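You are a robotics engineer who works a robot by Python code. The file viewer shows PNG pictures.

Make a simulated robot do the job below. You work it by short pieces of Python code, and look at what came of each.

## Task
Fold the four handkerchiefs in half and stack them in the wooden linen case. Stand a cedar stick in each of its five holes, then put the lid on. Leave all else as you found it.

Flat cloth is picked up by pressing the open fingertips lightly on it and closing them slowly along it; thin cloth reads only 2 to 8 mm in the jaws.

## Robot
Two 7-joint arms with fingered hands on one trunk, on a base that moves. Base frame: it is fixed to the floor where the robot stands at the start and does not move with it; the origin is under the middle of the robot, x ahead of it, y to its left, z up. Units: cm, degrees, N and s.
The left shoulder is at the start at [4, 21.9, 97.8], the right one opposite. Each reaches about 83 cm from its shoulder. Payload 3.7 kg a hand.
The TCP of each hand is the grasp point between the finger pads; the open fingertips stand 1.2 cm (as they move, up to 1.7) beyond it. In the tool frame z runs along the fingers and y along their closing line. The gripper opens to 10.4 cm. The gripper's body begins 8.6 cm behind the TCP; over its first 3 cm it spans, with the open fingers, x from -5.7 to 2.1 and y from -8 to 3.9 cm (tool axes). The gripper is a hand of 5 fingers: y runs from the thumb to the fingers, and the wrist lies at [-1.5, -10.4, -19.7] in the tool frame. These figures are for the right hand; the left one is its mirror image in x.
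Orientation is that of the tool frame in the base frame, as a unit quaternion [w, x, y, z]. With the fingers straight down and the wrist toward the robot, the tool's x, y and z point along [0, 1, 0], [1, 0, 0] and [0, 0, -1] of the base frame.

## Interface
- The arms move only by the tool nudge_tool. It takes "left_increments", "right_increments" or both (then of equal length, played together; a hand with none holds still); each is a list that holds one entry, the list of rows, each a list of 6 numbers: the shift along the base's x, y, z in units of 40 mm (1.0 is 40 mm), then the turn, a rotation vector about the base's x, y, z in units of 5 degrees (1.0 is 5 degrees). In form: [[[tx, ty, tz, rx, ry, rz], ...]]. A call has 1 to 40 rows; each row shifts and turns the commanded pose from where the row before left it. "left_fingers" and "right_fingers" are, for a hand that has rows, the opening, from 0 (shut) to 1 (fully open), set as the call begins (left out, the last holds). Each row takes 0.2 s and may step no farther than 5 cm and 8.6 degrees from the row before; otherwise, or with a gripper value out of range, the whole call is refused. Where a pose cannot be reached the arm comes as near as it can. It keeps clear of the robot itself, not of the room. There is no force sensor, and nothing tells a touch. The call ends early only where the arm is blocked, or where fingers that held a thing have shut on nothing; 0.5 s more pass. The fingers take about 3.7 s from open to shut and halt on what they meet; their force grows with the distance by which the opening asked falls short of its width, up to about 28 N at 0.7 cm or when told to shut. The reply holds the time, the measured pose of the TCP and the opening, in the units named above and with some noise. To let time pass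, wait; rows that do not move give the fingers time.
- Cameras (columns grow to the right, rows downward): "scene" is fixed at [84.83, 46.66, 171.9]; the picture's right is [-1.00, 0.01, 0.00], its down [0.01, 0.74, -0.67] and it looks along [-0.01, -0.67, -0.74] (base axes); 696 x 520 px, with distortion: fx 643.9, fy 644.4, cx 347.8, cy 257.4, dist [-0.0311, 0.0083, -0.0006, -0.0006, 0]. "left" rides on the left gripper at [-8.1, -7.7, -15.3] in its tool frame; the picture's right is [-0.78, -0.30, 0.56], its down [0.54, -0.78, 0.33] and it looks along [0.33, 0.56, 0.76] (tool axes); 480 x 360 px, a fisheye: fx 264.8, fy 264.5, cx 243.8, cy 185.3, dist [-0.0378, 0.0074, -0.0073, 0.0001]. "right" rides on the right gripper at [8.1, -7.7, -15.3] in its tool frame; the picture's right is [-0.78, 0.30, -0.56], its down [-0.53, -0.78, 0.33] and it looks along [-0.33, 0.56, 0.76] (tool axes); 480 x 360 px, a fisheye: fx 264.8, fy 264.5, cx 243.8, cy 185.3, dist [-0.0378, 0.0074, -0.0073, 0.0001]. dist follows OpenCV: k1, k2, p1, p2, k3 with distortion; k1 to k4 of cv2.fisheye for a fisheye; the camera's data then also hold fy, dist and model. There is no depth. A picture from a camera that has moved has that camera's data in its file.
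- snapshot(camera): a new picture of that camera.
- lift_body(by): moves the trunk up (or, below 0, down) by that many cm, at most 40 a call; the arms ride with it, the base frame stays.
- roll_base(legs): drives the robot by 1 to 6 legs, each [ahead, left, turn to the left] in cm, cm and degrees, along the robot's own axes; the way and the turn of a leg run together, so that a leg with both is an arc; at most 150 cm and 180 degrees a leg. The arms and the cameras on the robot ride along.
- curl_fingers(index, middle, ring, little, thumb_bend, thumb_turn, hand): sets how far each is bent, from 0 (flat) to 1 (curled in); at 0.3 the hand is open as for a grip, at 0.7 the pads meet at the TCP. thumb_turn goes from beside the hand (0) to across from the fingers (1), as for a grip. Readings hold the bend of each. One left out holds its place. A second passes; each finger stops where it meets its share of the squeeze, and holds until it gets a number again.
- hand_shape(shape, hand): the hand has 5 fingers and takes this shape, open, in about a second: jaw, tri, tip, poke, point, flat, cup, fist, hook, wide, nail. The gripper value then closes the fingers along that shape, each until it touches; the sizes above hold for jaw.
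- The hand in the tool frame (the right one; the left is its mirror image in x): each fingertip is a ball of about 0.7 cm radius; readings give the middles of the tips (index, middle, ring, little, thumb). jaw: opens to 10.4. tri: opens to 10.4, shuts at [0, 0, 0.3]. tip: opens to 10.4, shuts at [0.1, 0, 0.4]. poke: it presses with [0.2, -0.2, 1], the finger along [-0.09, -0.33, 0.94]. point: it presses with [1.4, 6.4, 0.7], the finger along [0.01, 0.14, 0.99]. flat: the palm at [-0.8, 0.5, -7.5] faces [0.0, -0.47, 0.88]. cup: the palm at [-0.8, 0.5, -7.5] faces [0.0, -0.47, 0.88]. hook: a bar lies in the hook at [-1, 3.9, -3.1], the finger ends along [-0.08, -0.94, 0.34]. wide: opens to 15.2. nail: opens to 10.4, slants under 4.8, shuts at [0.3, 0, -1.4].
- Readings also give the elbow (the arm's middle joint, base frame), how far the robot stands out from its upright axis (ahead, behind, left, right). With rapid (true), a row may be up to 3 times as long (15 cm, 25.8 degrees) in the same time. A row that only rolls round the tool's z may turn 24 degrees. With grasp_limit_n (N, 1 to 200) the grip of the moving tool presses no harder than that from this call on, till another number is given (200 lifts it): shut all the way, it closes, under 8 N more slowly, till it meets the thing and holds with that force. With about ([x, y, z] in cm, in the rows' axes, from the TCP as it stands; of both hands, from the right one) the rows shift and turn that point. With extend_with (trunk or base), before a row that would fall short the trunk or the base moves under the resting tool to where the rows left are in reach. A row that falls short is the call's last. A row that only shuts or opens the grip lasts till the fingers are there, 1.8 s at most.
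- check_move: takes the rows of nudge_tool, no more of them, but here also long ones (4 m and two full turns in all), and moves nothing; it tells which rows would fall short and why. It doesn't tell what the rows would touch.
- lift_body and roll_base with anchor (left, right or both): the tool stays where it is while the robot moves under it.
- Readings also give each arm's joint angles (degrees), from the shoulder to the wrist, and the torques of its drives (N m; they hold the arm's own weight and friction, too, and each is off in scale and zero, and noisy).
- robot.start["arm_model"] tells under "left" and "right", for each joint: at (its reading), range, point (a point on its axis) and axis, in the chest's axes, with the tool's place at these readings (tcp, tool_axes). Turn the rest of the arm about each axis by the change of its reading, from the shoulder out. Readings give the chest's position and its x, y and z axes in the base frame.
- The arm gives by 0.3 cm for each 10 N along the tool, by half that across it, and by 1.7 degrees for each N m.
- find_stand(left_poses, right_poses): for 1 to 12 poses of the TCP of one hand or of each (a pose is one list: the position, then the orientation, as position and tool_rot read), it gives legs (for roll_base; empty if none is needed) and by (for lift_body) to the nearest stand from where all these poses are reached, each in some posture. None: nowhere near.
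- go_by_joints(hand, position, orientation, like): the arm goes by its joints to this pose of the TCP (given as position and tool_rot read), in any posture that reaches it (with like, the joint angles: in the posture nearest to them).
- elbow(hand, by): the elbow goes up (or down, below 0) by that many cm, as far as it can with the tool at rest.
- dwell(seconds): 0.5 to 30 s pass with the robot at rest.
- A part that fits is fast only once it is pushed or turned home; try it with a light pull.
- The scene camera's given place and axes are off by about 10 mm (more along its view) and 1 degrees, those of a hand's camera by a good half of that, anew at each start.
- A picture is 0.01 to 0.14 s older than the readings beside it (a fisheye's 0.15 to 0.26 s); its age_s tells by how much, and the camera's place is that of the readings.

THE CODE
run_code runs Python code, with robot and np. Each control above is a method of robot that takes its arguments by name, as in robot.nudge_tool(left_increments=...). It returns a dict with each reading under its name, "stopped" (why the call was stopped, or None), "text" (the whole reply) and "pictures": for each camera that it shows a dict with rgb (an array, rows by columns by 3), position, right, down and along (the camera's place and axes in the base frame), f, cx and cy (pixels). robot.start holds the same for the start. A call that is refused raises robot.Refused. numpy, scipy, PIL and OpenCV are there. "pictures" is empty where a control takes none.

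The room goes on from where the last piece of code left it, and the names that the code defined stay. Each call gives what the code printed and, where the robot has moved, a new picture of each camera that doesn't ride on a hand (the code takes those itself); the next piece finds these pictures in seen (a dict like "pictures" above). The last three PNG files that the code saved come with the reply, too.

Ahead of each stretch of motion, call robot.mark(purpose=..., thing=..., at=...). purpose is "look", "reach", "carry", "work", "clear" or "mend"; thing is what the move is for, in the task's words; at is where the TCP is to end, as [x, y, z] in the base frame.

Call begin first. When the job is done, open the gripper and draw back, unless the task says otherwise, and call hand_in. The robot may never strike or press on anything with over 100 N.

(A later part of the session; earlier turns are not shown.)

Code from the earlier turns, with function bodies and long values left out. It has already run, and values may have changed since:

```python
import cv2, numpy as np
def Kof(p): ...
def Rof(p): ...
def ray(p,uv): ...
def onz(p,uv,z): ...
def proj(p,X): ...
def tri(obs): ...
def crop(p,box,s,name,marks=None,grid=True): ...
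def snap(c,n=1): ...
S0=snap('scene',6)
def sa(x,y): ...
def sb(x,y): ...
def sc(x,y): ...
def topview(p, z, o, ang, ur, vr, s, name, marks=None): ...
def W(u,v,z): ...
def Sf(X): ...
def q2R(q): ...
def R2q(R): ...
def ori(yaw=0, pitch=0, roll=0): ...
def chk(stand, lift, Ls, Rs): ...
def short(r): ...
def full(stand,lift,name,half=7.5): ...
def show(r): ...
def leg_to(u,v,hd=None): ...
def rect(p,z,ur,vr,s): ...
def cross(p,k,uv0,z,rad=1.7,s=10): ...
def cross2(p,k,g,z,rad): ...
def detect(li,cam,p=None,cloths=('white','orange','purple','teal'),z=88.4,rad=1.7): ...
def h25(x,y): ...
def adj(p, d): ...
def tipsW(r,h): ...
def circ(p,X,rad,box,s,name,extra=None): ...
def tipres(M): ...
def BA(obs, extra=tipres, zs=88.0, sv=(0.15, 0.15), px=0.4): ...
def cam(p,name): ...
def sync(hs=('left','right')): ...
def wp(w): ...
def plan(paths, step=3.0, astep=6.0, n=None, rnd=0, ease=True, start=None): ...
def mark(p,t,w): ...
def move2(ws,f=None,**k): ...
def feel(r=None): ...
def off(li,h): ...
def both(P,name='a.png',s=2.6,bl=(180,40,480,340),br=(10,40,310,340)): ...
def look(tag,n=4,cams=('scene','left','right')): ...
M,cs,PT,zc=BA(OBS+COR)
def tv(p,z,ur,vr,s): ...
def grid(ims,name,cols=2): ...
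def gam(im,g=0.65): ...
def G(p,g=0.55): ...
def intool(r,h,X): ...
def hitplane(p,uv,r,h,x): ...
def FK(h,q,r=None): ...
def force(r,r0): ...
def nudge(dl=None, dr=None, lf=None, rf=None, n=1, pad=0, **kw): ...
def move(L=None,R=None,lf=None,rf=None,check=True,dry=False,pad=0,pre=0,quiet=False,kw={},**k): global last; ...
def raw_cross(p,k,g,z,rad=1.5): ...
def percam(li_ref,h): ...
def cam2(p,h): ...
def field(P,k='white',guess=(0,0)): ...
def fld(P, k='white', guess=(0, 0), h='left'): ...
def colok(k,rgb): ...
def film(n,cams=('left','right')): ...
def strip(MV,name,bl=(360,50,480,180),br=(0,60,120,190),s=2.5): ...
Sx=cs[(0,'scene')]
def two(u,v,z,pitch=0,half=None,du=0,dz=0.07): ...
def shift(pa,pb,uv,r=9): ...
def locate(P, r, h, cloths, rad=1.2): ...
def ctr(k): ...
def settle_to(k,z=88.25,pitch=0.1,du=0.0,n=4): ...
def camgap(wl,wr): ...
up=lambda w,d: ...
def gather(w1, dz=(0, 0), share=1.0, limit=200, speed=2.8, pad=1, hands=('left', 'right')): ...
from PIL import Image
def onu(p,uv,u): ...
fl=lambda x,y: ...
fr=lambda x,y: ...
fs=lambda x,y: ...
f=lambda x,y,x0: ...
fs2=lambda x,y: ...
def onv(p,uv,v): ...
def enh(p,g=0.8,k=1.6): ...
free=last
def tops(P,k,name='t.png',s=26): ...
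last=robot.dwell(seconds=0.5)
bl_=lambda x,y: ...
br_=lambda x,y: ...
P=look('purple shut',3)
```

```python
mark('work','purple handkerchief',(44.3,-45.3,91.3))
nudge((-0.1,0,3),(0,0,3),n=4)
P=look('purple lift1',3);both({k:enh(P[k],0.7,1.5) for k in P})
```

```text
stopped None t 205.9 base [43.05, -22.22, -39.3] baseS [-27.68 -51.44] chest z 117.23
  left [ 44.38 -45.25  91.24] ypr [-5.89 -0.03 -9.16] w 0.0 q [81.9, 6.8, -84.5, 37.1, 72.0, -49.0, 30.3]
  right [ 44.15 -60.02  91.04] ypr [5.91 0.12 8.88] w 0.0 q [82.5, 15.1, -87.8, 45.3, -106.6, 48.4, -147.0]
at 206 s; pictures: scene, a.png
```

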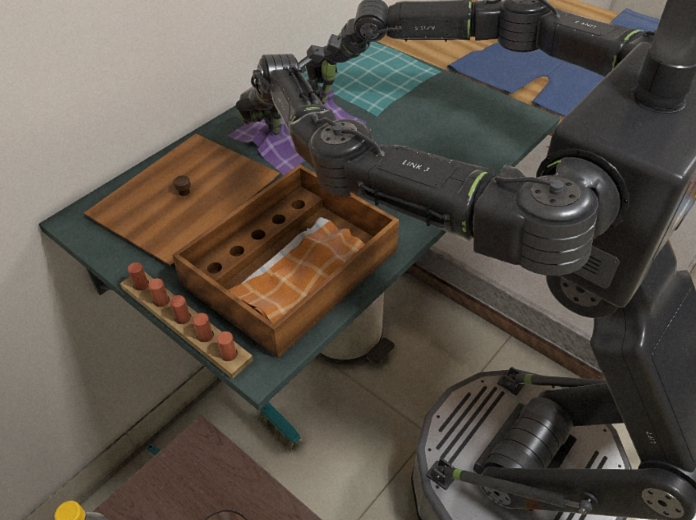

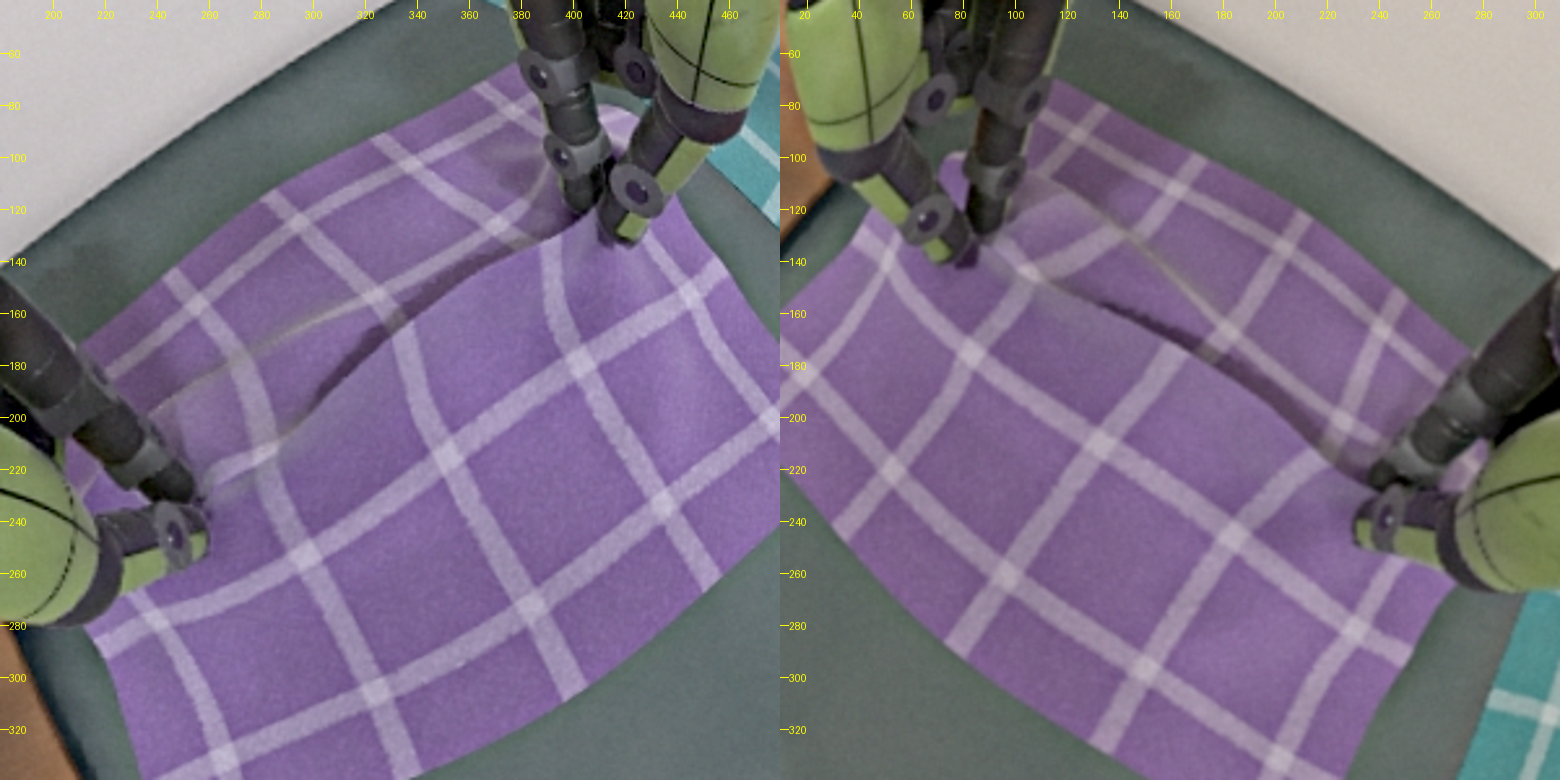

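```python
HP=7.4
mark('work','purple handkerchief',(38,-45.3,106))
move2([(43.5,-52.65,98,2,HP),(41.5,-52.65,102.5,4,HP),(38,-52,106,5,HP)],step=1.7,rnd=2)
P=look('purple up',3);both({k:enh(P[k],0.7,1.3) for k in P},bl=(120,20,480,360),br=(0,20,360,360),s=2.4)
crop(G(P['scene'],0.7),(200,20,420,200),5,'s.png')
```

```text
stopped None t 209.1 base [43.05, -22.22, -39.3] baseS [-27.68 -51.44] chest z 117.27
  left [ 38.08 -44.53 105.96] ypr [-5.87  4.94 -8.91] w 0.0 q [95.9, 17.3, -82.5, 60.1, 76.8, -70.3, 40.8]
  right [ 37.95 -59.44 105.86] ypr [5.82 4.91 8.94] w 0.0 q [97.1, 22.7, -85.1, 64.4, -101.3, 69.3, -138.0]
at 210 s; pictures: scene, a.png, s.png
```

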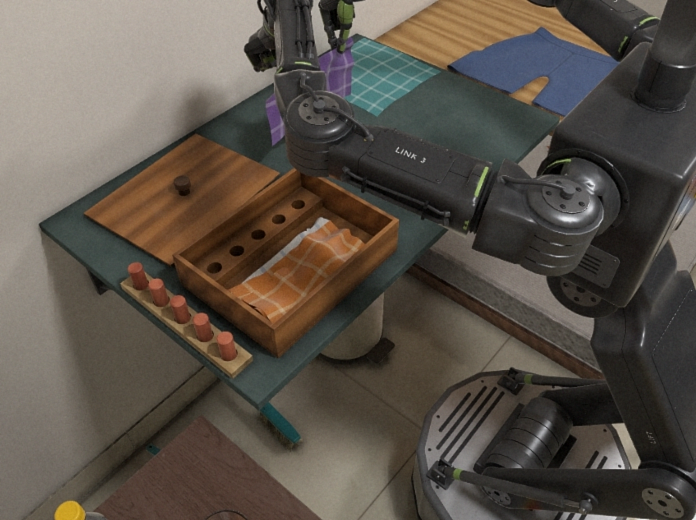

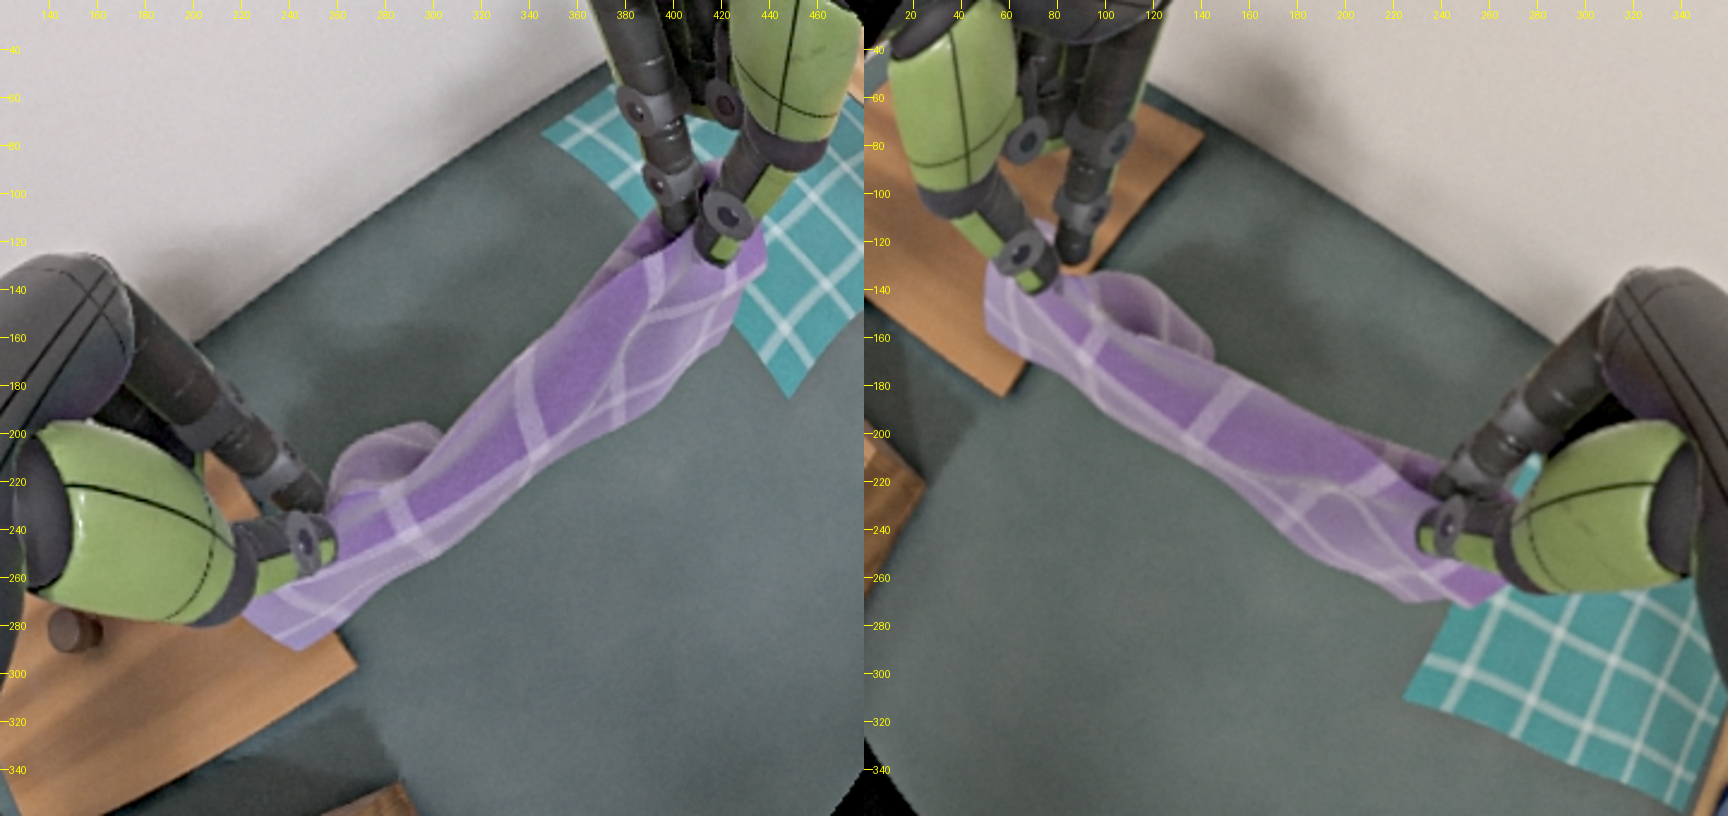

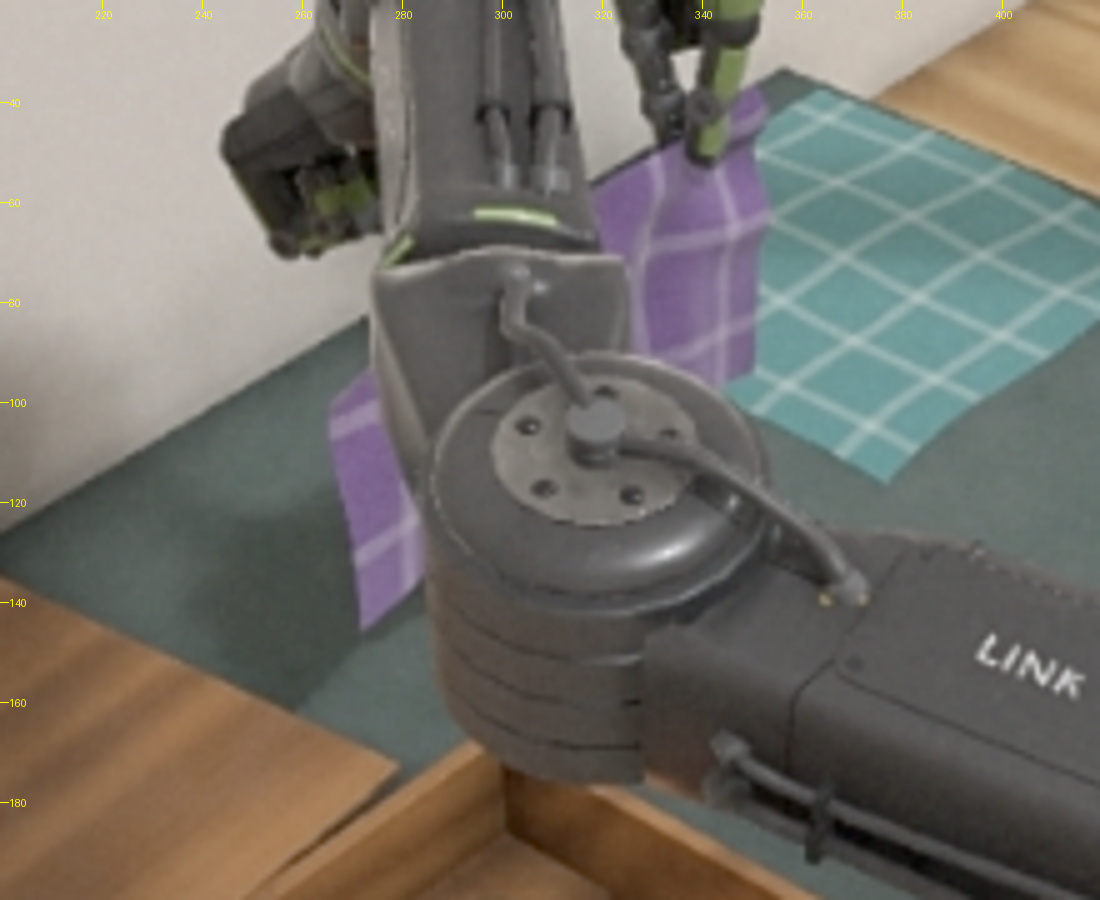

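```python
mark('carry','purple handkerchief',(8.7,-14.6,104.3))
move2([(28,-43,109,8,HP),(13,-26,109,12,HP),(9.3,-22,108.3,13,HP),(8.9,-22,104.3,14,HP)],step=2.8,rnd=3)
P=look('purple over',3);both({k:enh(P[k],0.7,1.3) for k in P},bl=(120,20,480,360),br=(0,20,360,360),s=2.4)
crop(G(P['scene'],0.7),(200,140,420,340),5,'s.png')
```

```text
stopped None t 214.4 base [43.05, -22.22, -39.3] baseS [-27.68 -51.44] chest z 117.27
  left [  8.91 -14.58 104.24] ypr [-5.89 13.64 -8.96] w 0.0 q [93.9, 89.1, -77.1, 118.5, 95.4, -80.1, 27.5]
  right [  8.77 -29.29 104.16] ypr [ 5.96 13.62  9.02] w 0.0 q [106.1, -12.2, -89.5, 85.9, -98.2, 82.3, -81.1]
at 215 s; pictures: scene, a.png, s.png
```

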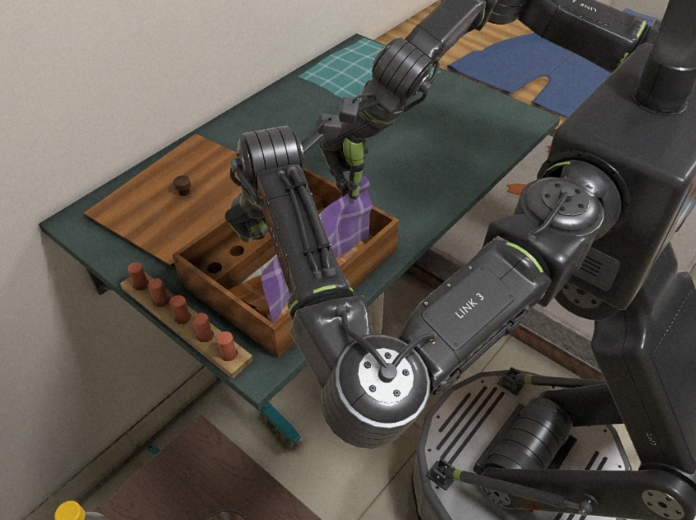

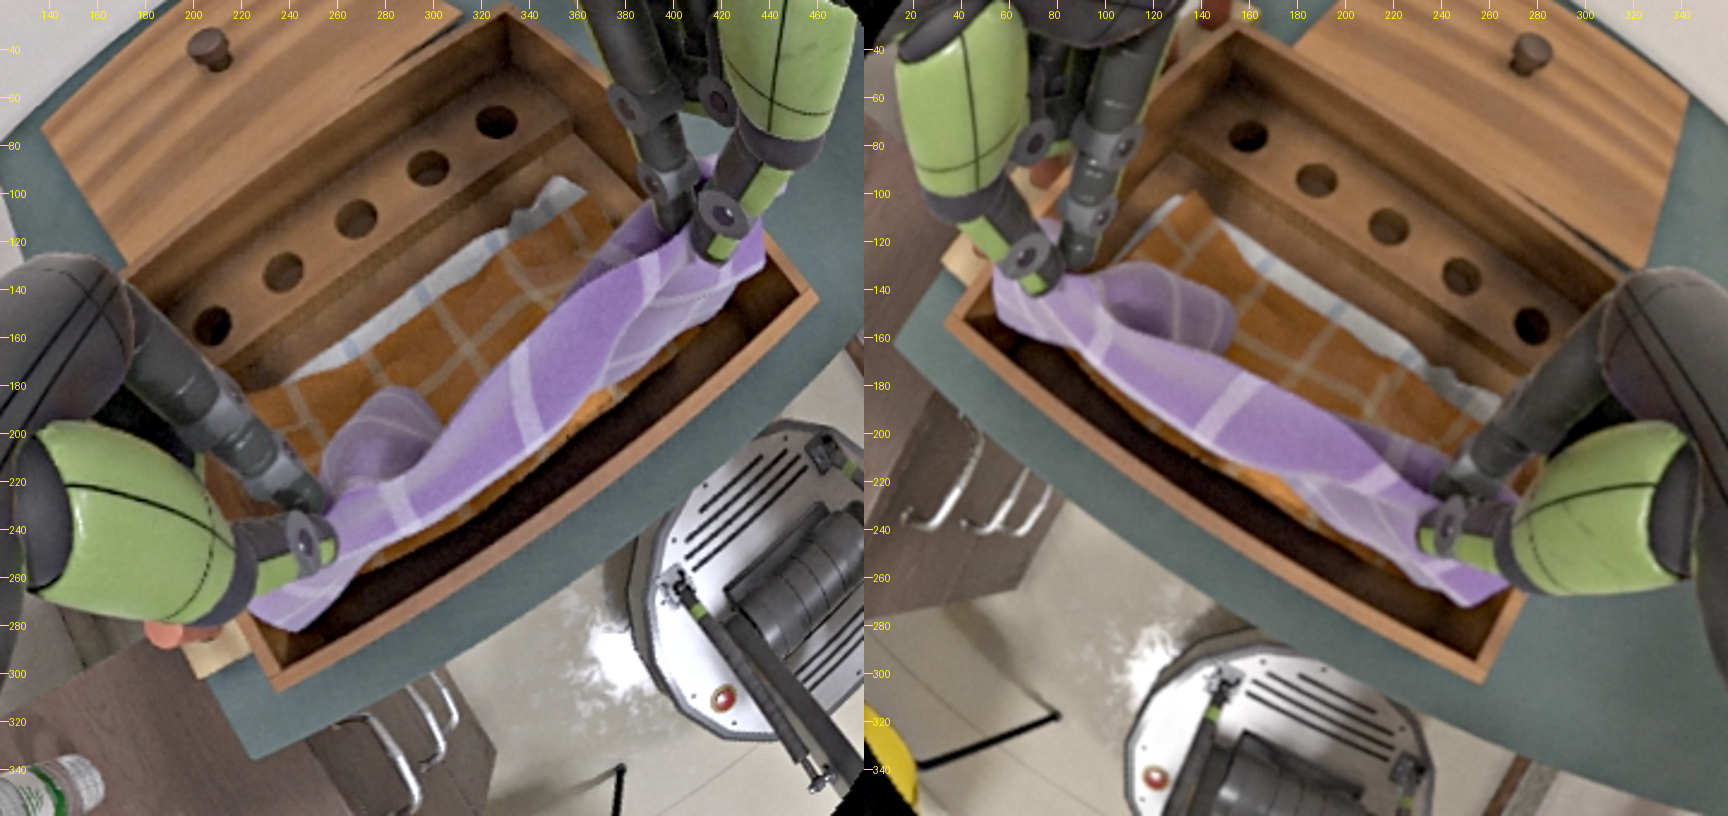

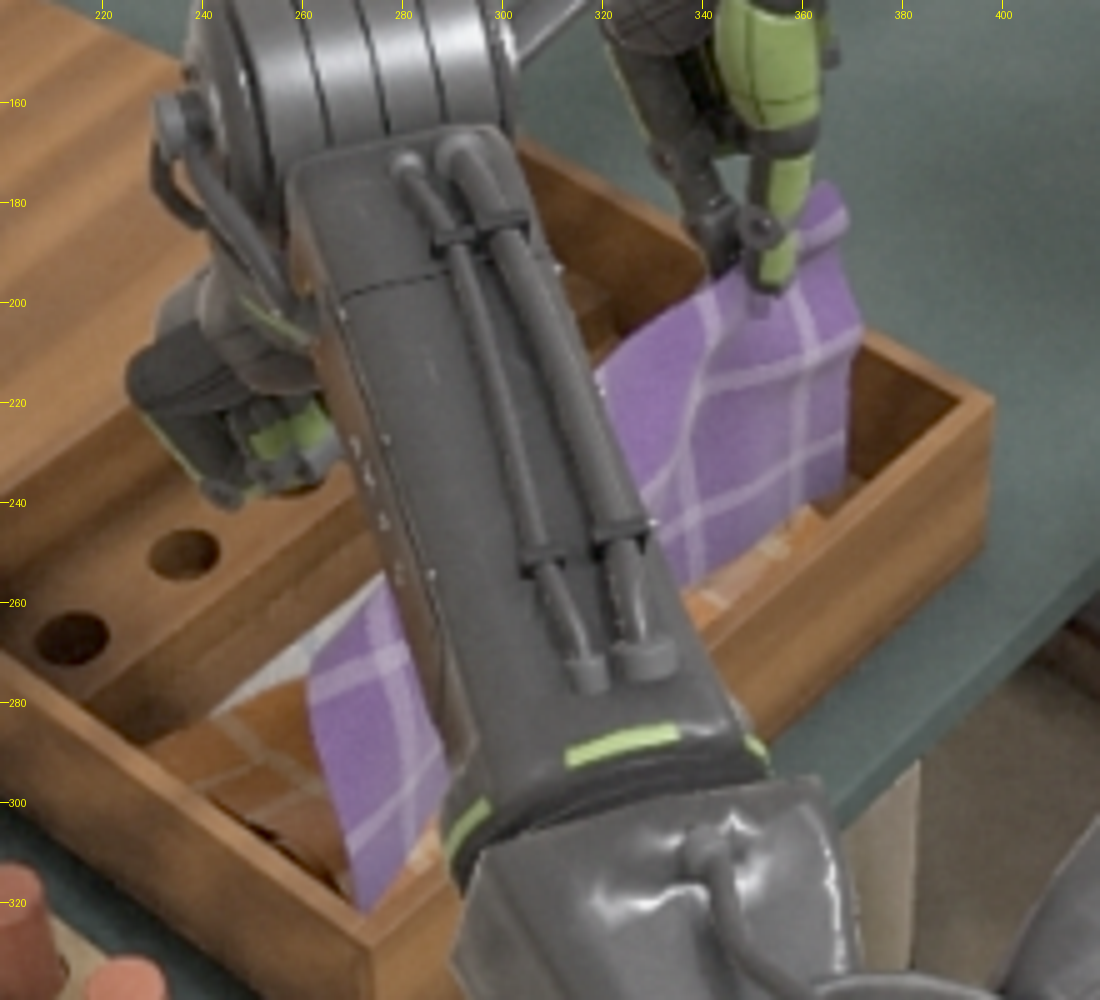

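```python
HP=7.5
mark('work','purple handkerchief',(17.3,-14.5,95))
move2([(7.6,-22,103.6,15,HP),(8.3,-22,102.4,16,HP),(11.3,-22,100,17,HP),(14.3,-22,97.8,18,HP),(17.3,-22,95,19,HP)],step=1.2,rnd=1)
P=look('purple lay1',3);both({k:enh(P[k],0.7,1.3) for k in P},bl=(140,40,480,360),br=(0,40,340,360),s=2.5)
crop(G(P['scene'],0.7),(200,140,420,340),5,'s.png')
```

```text
stopped None t 218.9 base [43.05, -22.22, -39.3] baseS [-27.68 -51.44] chest z 117.42
  left [ 17.36 -14.48  94.91] ypr [-6.01 18.58 -8.92] w 0.0 q [87.8, 73.7, -88.7, 99.8, 89.8, -69.4, 23.3]
  right [ 17.25 -29.52  94.88] ypr [ 5.97 19.07  8.94] w 0.0 q [91.4, -13.7, -93.4, 65.8, -103.3, 75.4, -98.9]
at 219 s; pictures: scene, a.png, s.png
```

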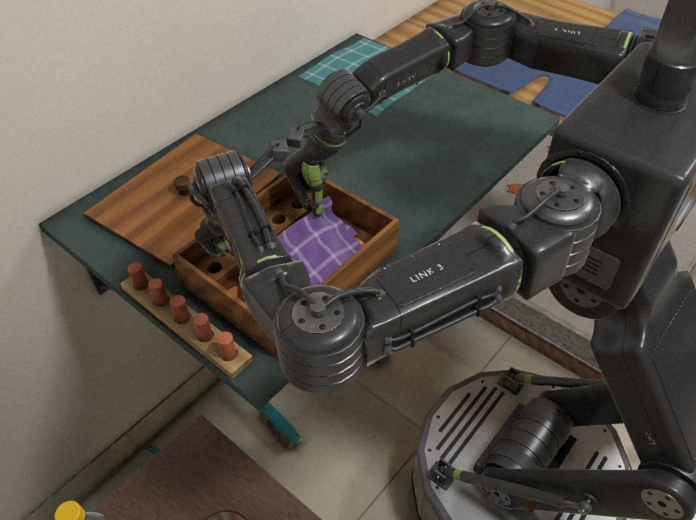

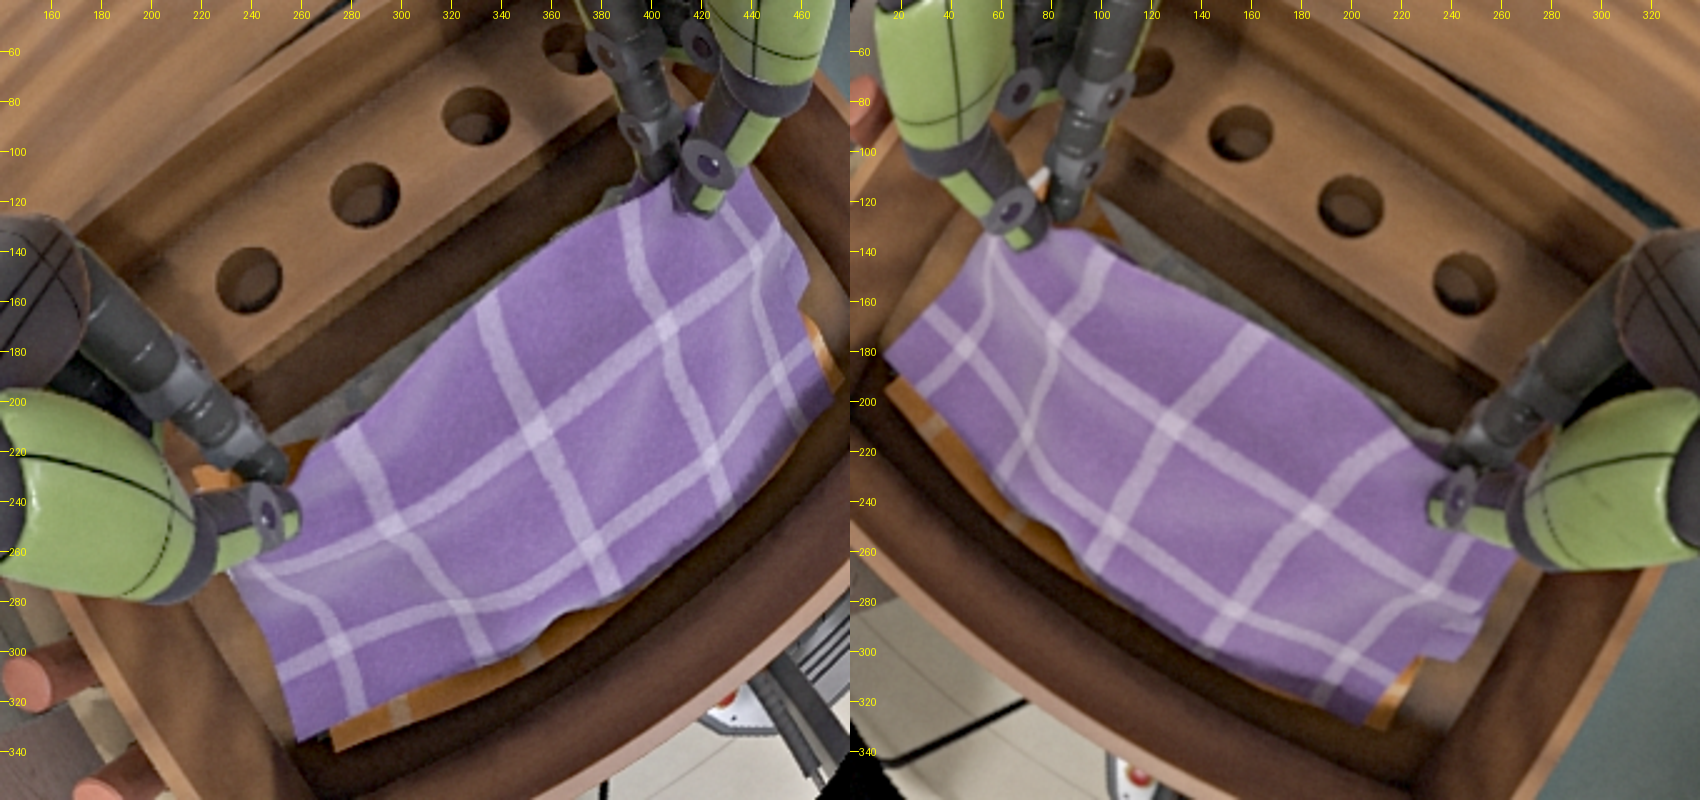

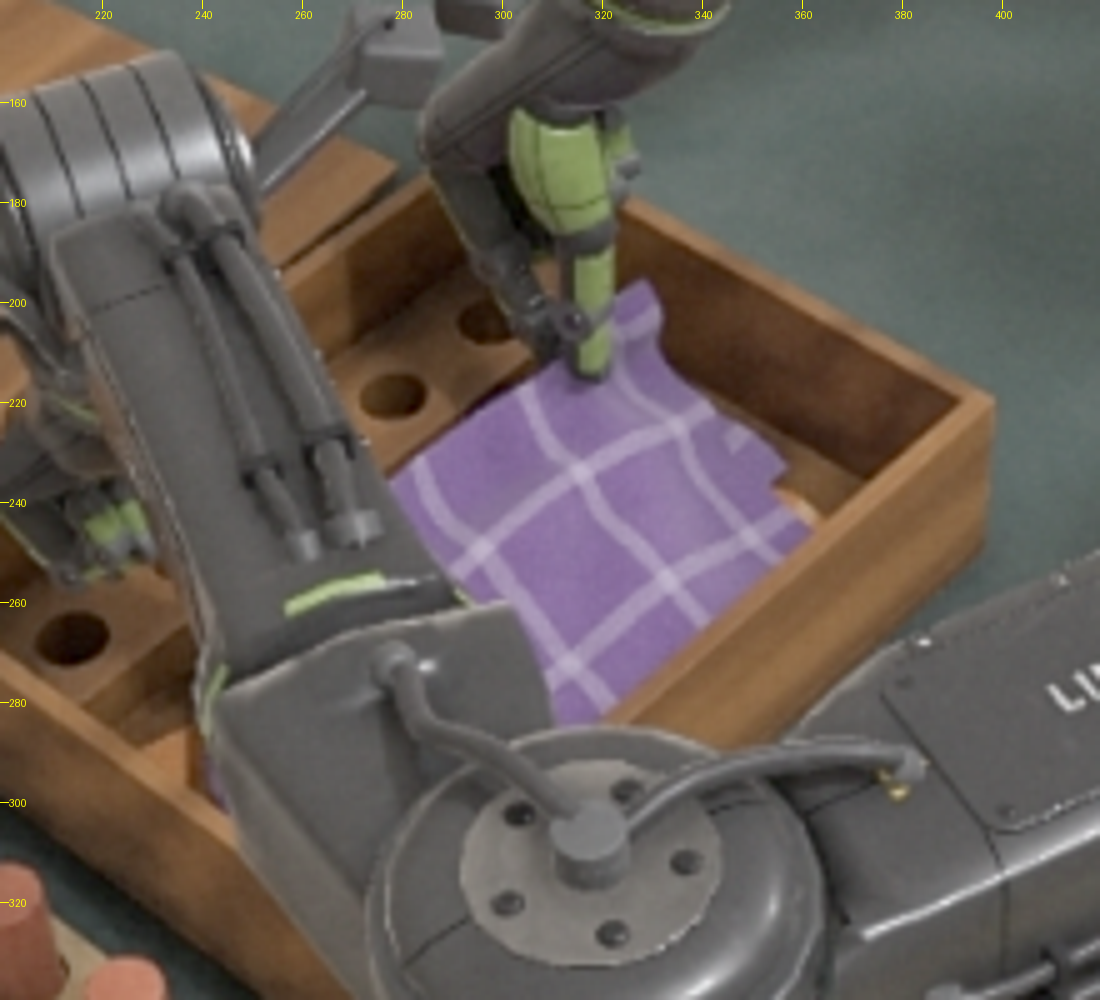

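```python
mark('work','purple handkerchief',(20.3,-14.5,92.2))
move2([(19.2,-22,93.4,19,HP),(20.3,-22,92.2,18,HP)],step=1.0,rnd=0.6)
P=look('purple lay2',3);both({k:enh(P[k],0.7,1.3) for k in P},bl=(140,40,480,360),br=(0,40,340,360),s=2.5)
crop(G(P['scene'],0.7),(180,140,420,340),5,'s.png');feel()
```

```text
stopped None t 220.7 base [43.05, -22.22, -39.3] baseS [-27.68 -51.44] chest z 117.33
  left [ 20.26 -14.47  92.09] ypr [-6.03 18.1  -8.97] w 0.0 q [84.6, 69.0, -89.3, 93.0, 89.0, -65.3, 21.0]
  right [ 20.26 -29.49  92.12] ypr [ 5.97 18.24  9.01] w 0.0 q [87.2, -15.4, -93.5, 57.8, -106.4, 72.6, -104.7]
  left err [-0.04  0.03 -0.11] tipz [91.56 97.55 97.96 98.28 92.01] bend [0.68, 1.0, 1.0, 1.0, 0.7, 1.0] tq [11.92, 2.32, 6.03, 0.17, 0.03, 0.46, -0.07]
  right err [-0.04  0.01 -0.15] tipz [91.46 97.55 98.06 98.46 91.92] bend [0.65, 1.0, 1.0, 1.0, 0.7, 1.0] tq [11.77, -0.26, 4.53, -1.06, -0.22, -0.2, 0.21]
at 221 s; pictures: scene, a.png, s.png
```

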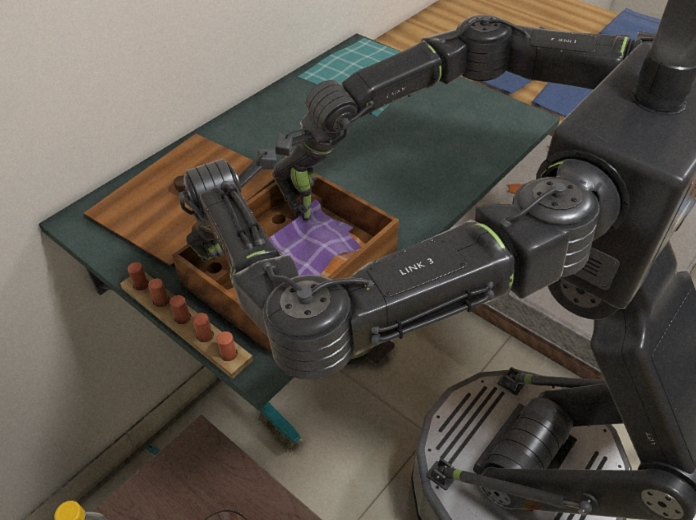

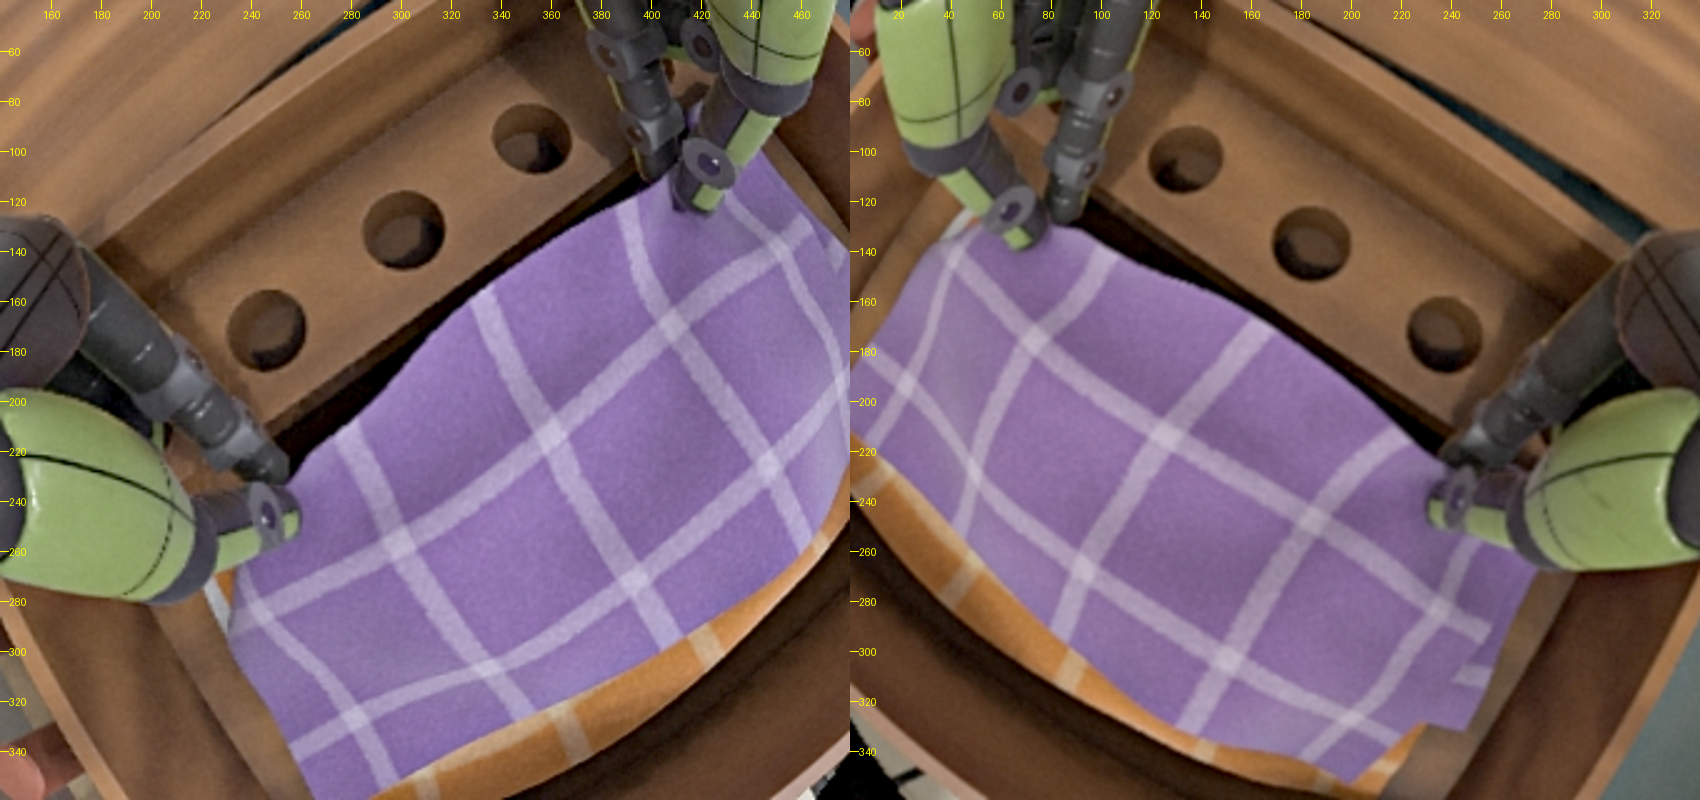

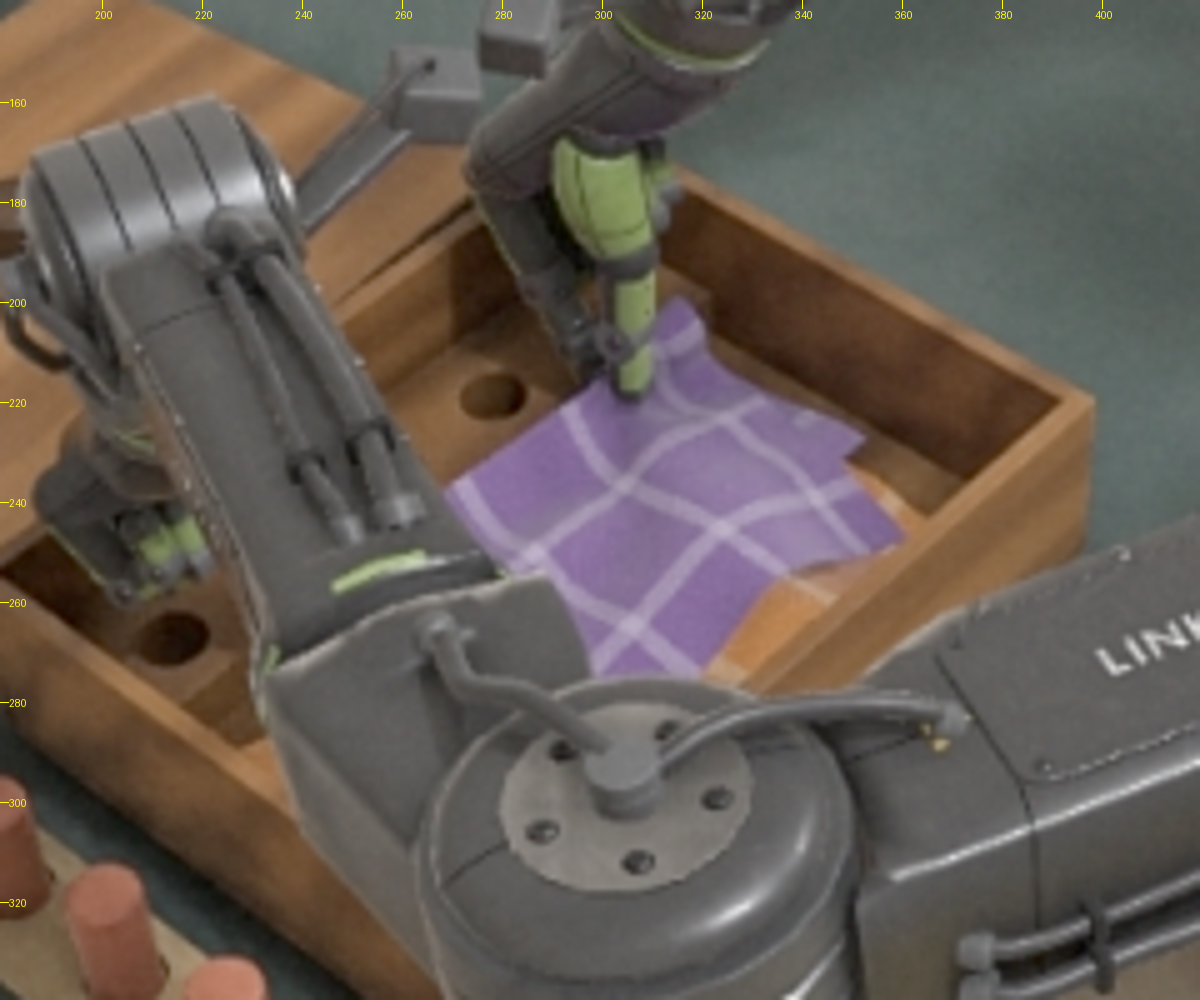

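```python
mark('clear','purple handkerchief',(18,-14.3,102))
move2([(20.3,-22,92.7,18,HP)],f=0.19,n=3,pad=1,ease=False,kw=dict(grasp_limit_n=200))
move2([(20.0,-22,95.5,17,HP),(18,-23,102.5,9,7.7)],step=2.2,rnd=1)
P=look('purple laid',6)
cl,cr=cam(P['left'],'left'),cam(P['right'],'right')
Image.fromarray(np.hstack([np.array(tv(enh(c_,0.75,1.3),90.2,(2,30),(-40,-4),22)) for c_ in(cl,cr)])).save('t.png')
both({k:enh(P[k],0.7,1.3) for k in P},bl=(160,60,480,360),br=(0,60,320,360),s=2.6)
```

```text
stopped None t 222.0 base [43.05, -22.22, -39.3] baseS [-27.68 -51.44] chest z 117.33
  left [ 20.32 -14.45  92.6 ] ypr [-6.03 18.1  -8.97] w 2.09 q [85.0, 69.0, -88.9, 92.9, 89.2, -66.0, 21.0]
  right [ 20.19 -29.51  92.59] ypr [ 5.97 18.24  9.01] w 1.86 q [87.7, -15.2, -93.2, 58.2, -106.1, 72.9, -104.6]
stopped None t 223.7 base [43.05, -22.22, -39.3] baseS [-27.68 -51.44] chest z 117.32
  left [ 18.07 -15.27 102.48] ypr [-5.84  8.92 -8.94] w 2.09 q [91.9, 77.3, -81.0, 105.6, 89.4, -71.3, 25.8]
  right [ 17.99 -30.78 102.39] ypr [5.82 9.09 8.67] w 1.86 q [99.4, -9.6, -89.8, 76.1, -107.7, 79.4, -93.3]
at 224 s; pictures: scene, t.png, a.png
```

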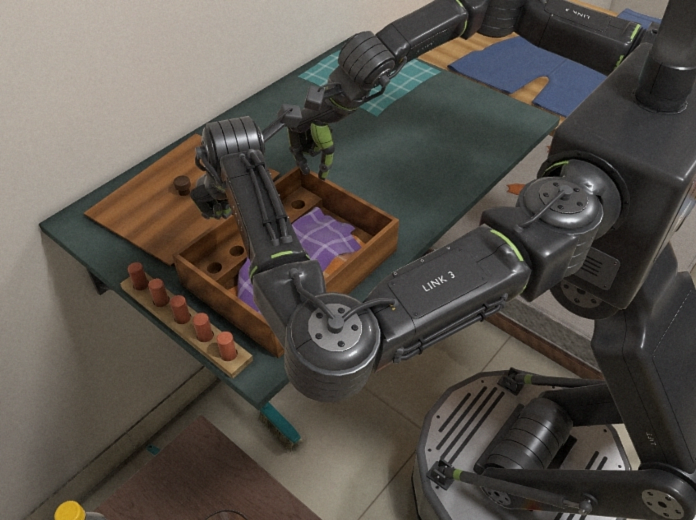

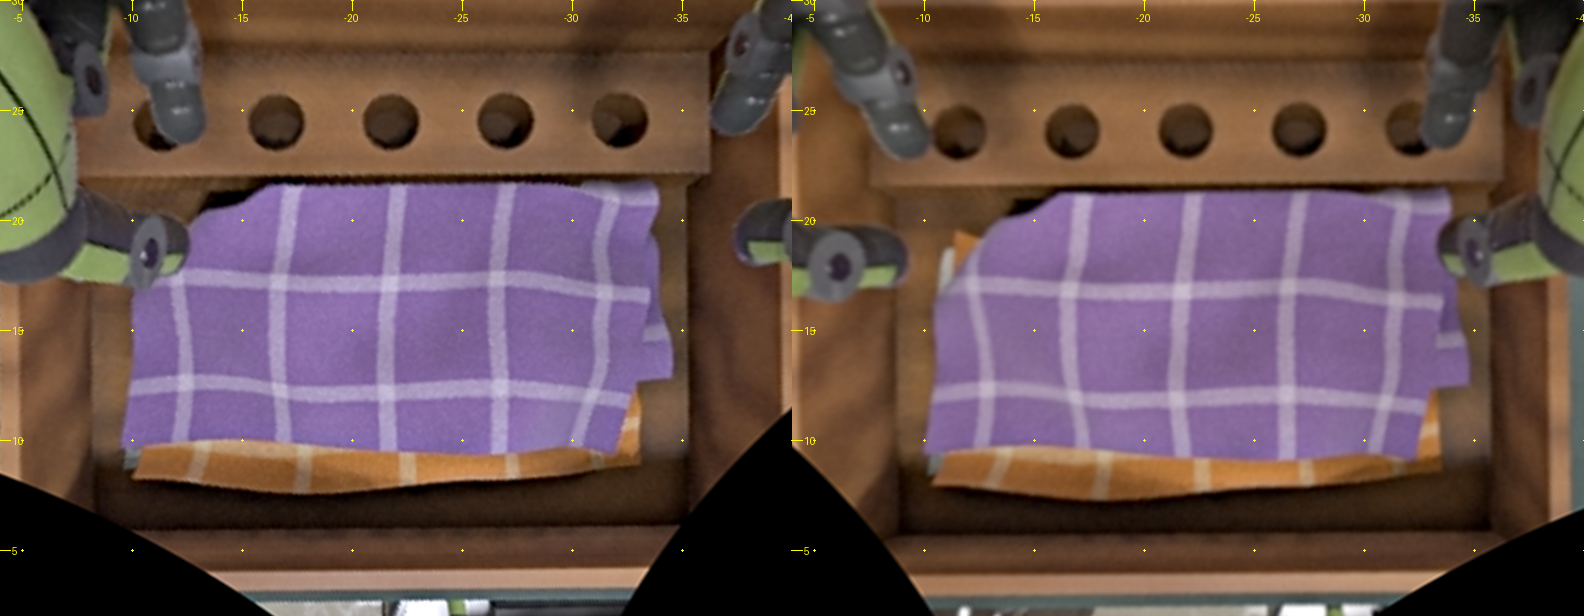

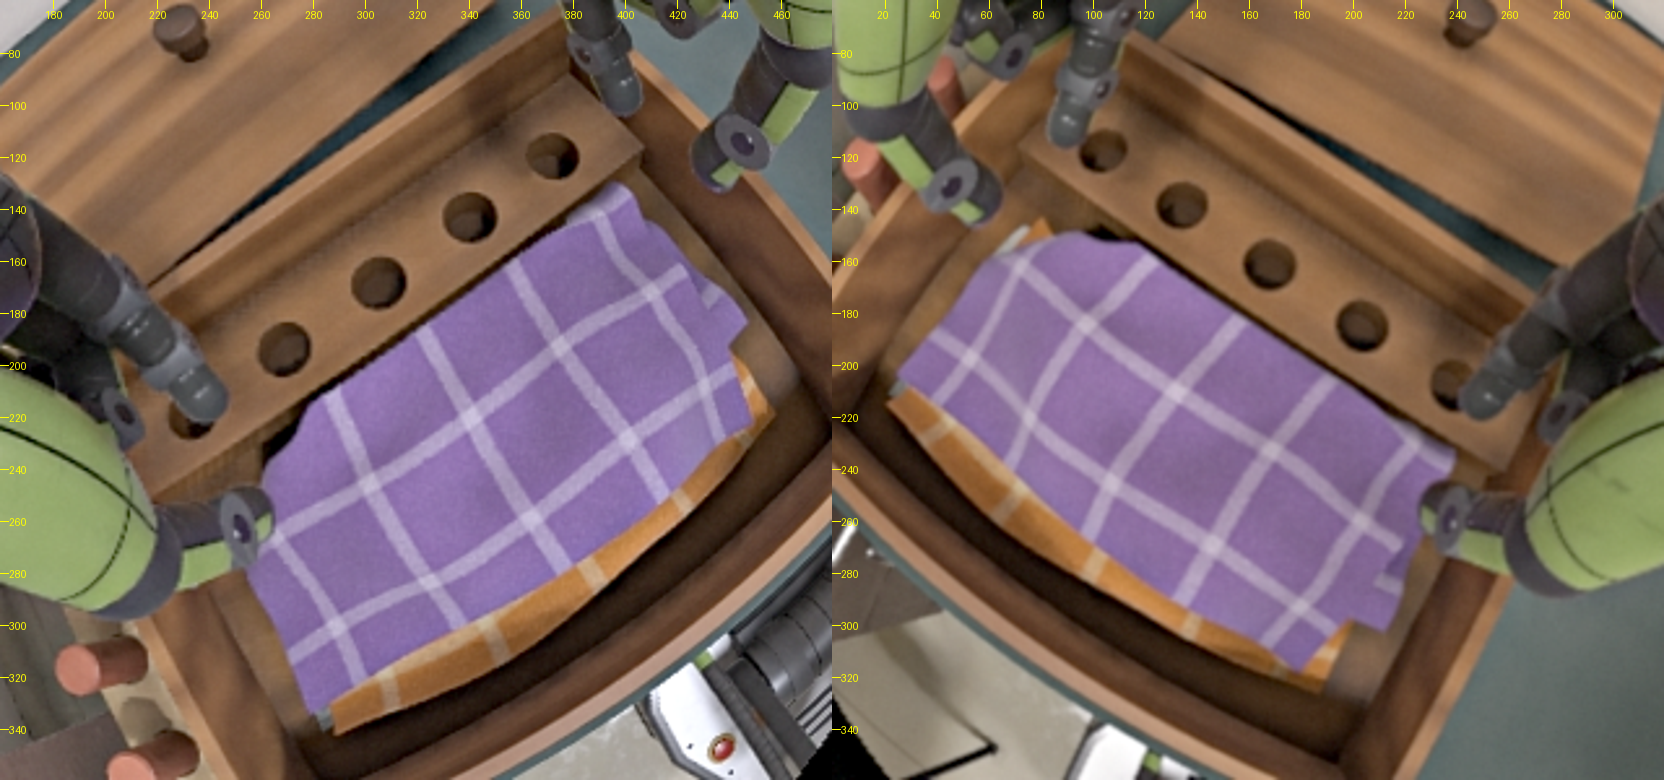

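```python
c=ctr('teal');U=c[0]-1.9
print(np.array([[Sf(PT[('teal',i,j)])[:2] for j in range(5)] for i in (2,)]).round(1))
def pose7(w):
    p,R=wp(w);q=R.as_quat();return [float(x) for x in np.r_[p,q[3],q[:3]]]
ps=[two(U,c[1],88.2,0),two(U-1,c[1],100,2)]
print(robot.find_stand(left_poses=[pose7(p[0]) for p in ps],right_poses=[pose7(p[1]) for p in ps])['text'])
ps2=ps+[two(8,-22,104,14),two(20,-22,93,18),two(9,-22,109,13)]
print(robot.find_stand(left_poses=[pose7(p[0]) for p in ps2],right_poses=[pose7(p[1]) for p in ps2])['text'])
print(leg_to(-26,-62))
```

```text
[[[ 47.  -70.5]
  [ 46.9 -75.6]
  [ 47.1 -80.6]
  [ 47.  -85.7]
  [ 46.3 -90.8]]]
legs: [[15.0, -15.0, 0.0]]
by: 0.0
legs: None
by: None
[1.4802583434900678, -10.592225908265014, 0.0]
at 224 s; pictures: scene
```

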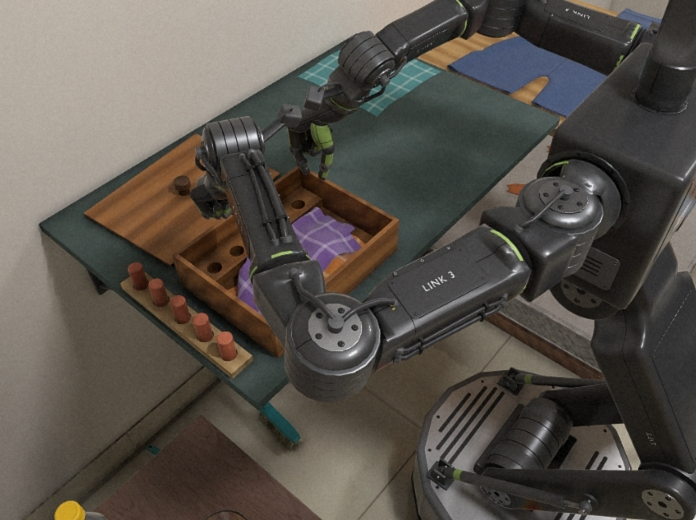

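```python
b0=Sf(list(last['robot x, y, heading'][:2])+[0])[:2]
for b in ((-26,-62),(-25,-62),(-26,-66),(-27,-70),(-25,-66),(-27.5,-74)):
    d=np.array(b)-b0
    ws=[(30-d[0],-55-d[1],102,5),(U-3-d[0],c[1]+1.5-d[1],97,1),(U+0.7-d[0],c[1]-d[1],88,0),(U-1-d[0],c[1]-d[1],101,3)]
    print(b,end=' ');move2(ws,dry=True,step=4.5,rnd=3)
```

```text
(-26, -62) CHECK 18 left hand would fall short: row 13, 14, 15 (row 13: joint 2 at its end (1 is at the shoulder); short by 1.4 cm and 0.0 degrees; no clear posture reaches the last pose from here; it does with the base 10.0 cm ahead and 0.0 to the left; it does with the tool turned by [-21.0, -21.0, 5.0] degrees about the base axes; with extend_with the robot looks for a place from which the rows are in reach)
(-25, -62) CHECK 18 left hand would fall short: row 14 (row 14: joint 2 at its end (1 is at the shoulder); short by 3.6 cm and 0.0 degrees; no clear posture reaches the last pose from here; it does with the base 10.0 cm ahead and 0.0 to the left; it does with the tool turned by [-21.0, -21.0, 5.0] degrees about the base axes; with extend_with the robot looks for a place from which the rows are in reach)
(-26, -66) CHECK 17 left hand would fall short: row 13, 14 (row 13: the arm is stretched; short by 2.0 cm and 0.0 degrees; no clear posture reaches the last pose from here; it does with the base 7.1 cm ahead and -7.1 to the left and the trunk moved by -15.0; it does with the tool turned by [-21.0, -21.0, 5.0] degrees about the base axes; with extend_with the robot looks for a place from which the rows are in reach)
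(-27, -70) CHECK 17 left hand would fall short: row 13 (row 13: the arm is stretched; short by 1.3 cm and 0.0 degrees; no clear posture reaches the last pose from here; it does with the base 10.0 cm ahead and 0.0 to the left and the trunk moved by -15.0; it does with the tool turned by [-21.0, -21.0, 5.0] degrees about the base axes; with extend_with the robot looks for a place from which the rows are in reach)
(-25, -66) CHECK 17 every row is in reach
(-27.5, -74) CHECK 16 every row is in reach
at 224 s; pictures: scene
```

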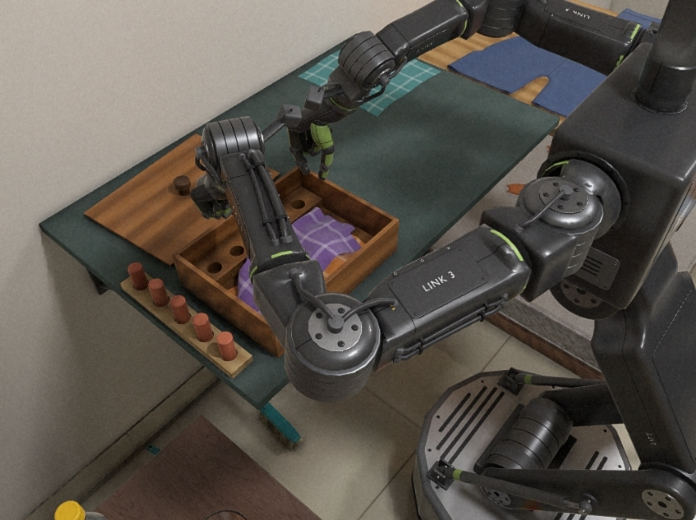

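```python
Sn=dict(Sx);Sn['rgb']=gam(P['scene']['rgb'],0.6)
S1=dict(Sx);S1['rgb']=gam(S0['rgb'],0.6)
ims=[np.array(tv(s,z,(-70,40),(-135,-15),7)) for s,z in((S1,0),(Sn,14))]
Image.fromarray(np.hstack(ims)).save('t.png')
Image.fromarray(S1['rgb']).resize((1392,1040),Image.BICUBIC).save('s.png')
print(robot.start['stands out'],robot.start['left_position'],robot.start['right_position'])
```

```text
[53.0, 43.0, 49.0, 52.0] [45.6, 15.94, 103.91] [44.81, -20.13, 102.98]
at 224 s; pictures: t.png, s.png
```

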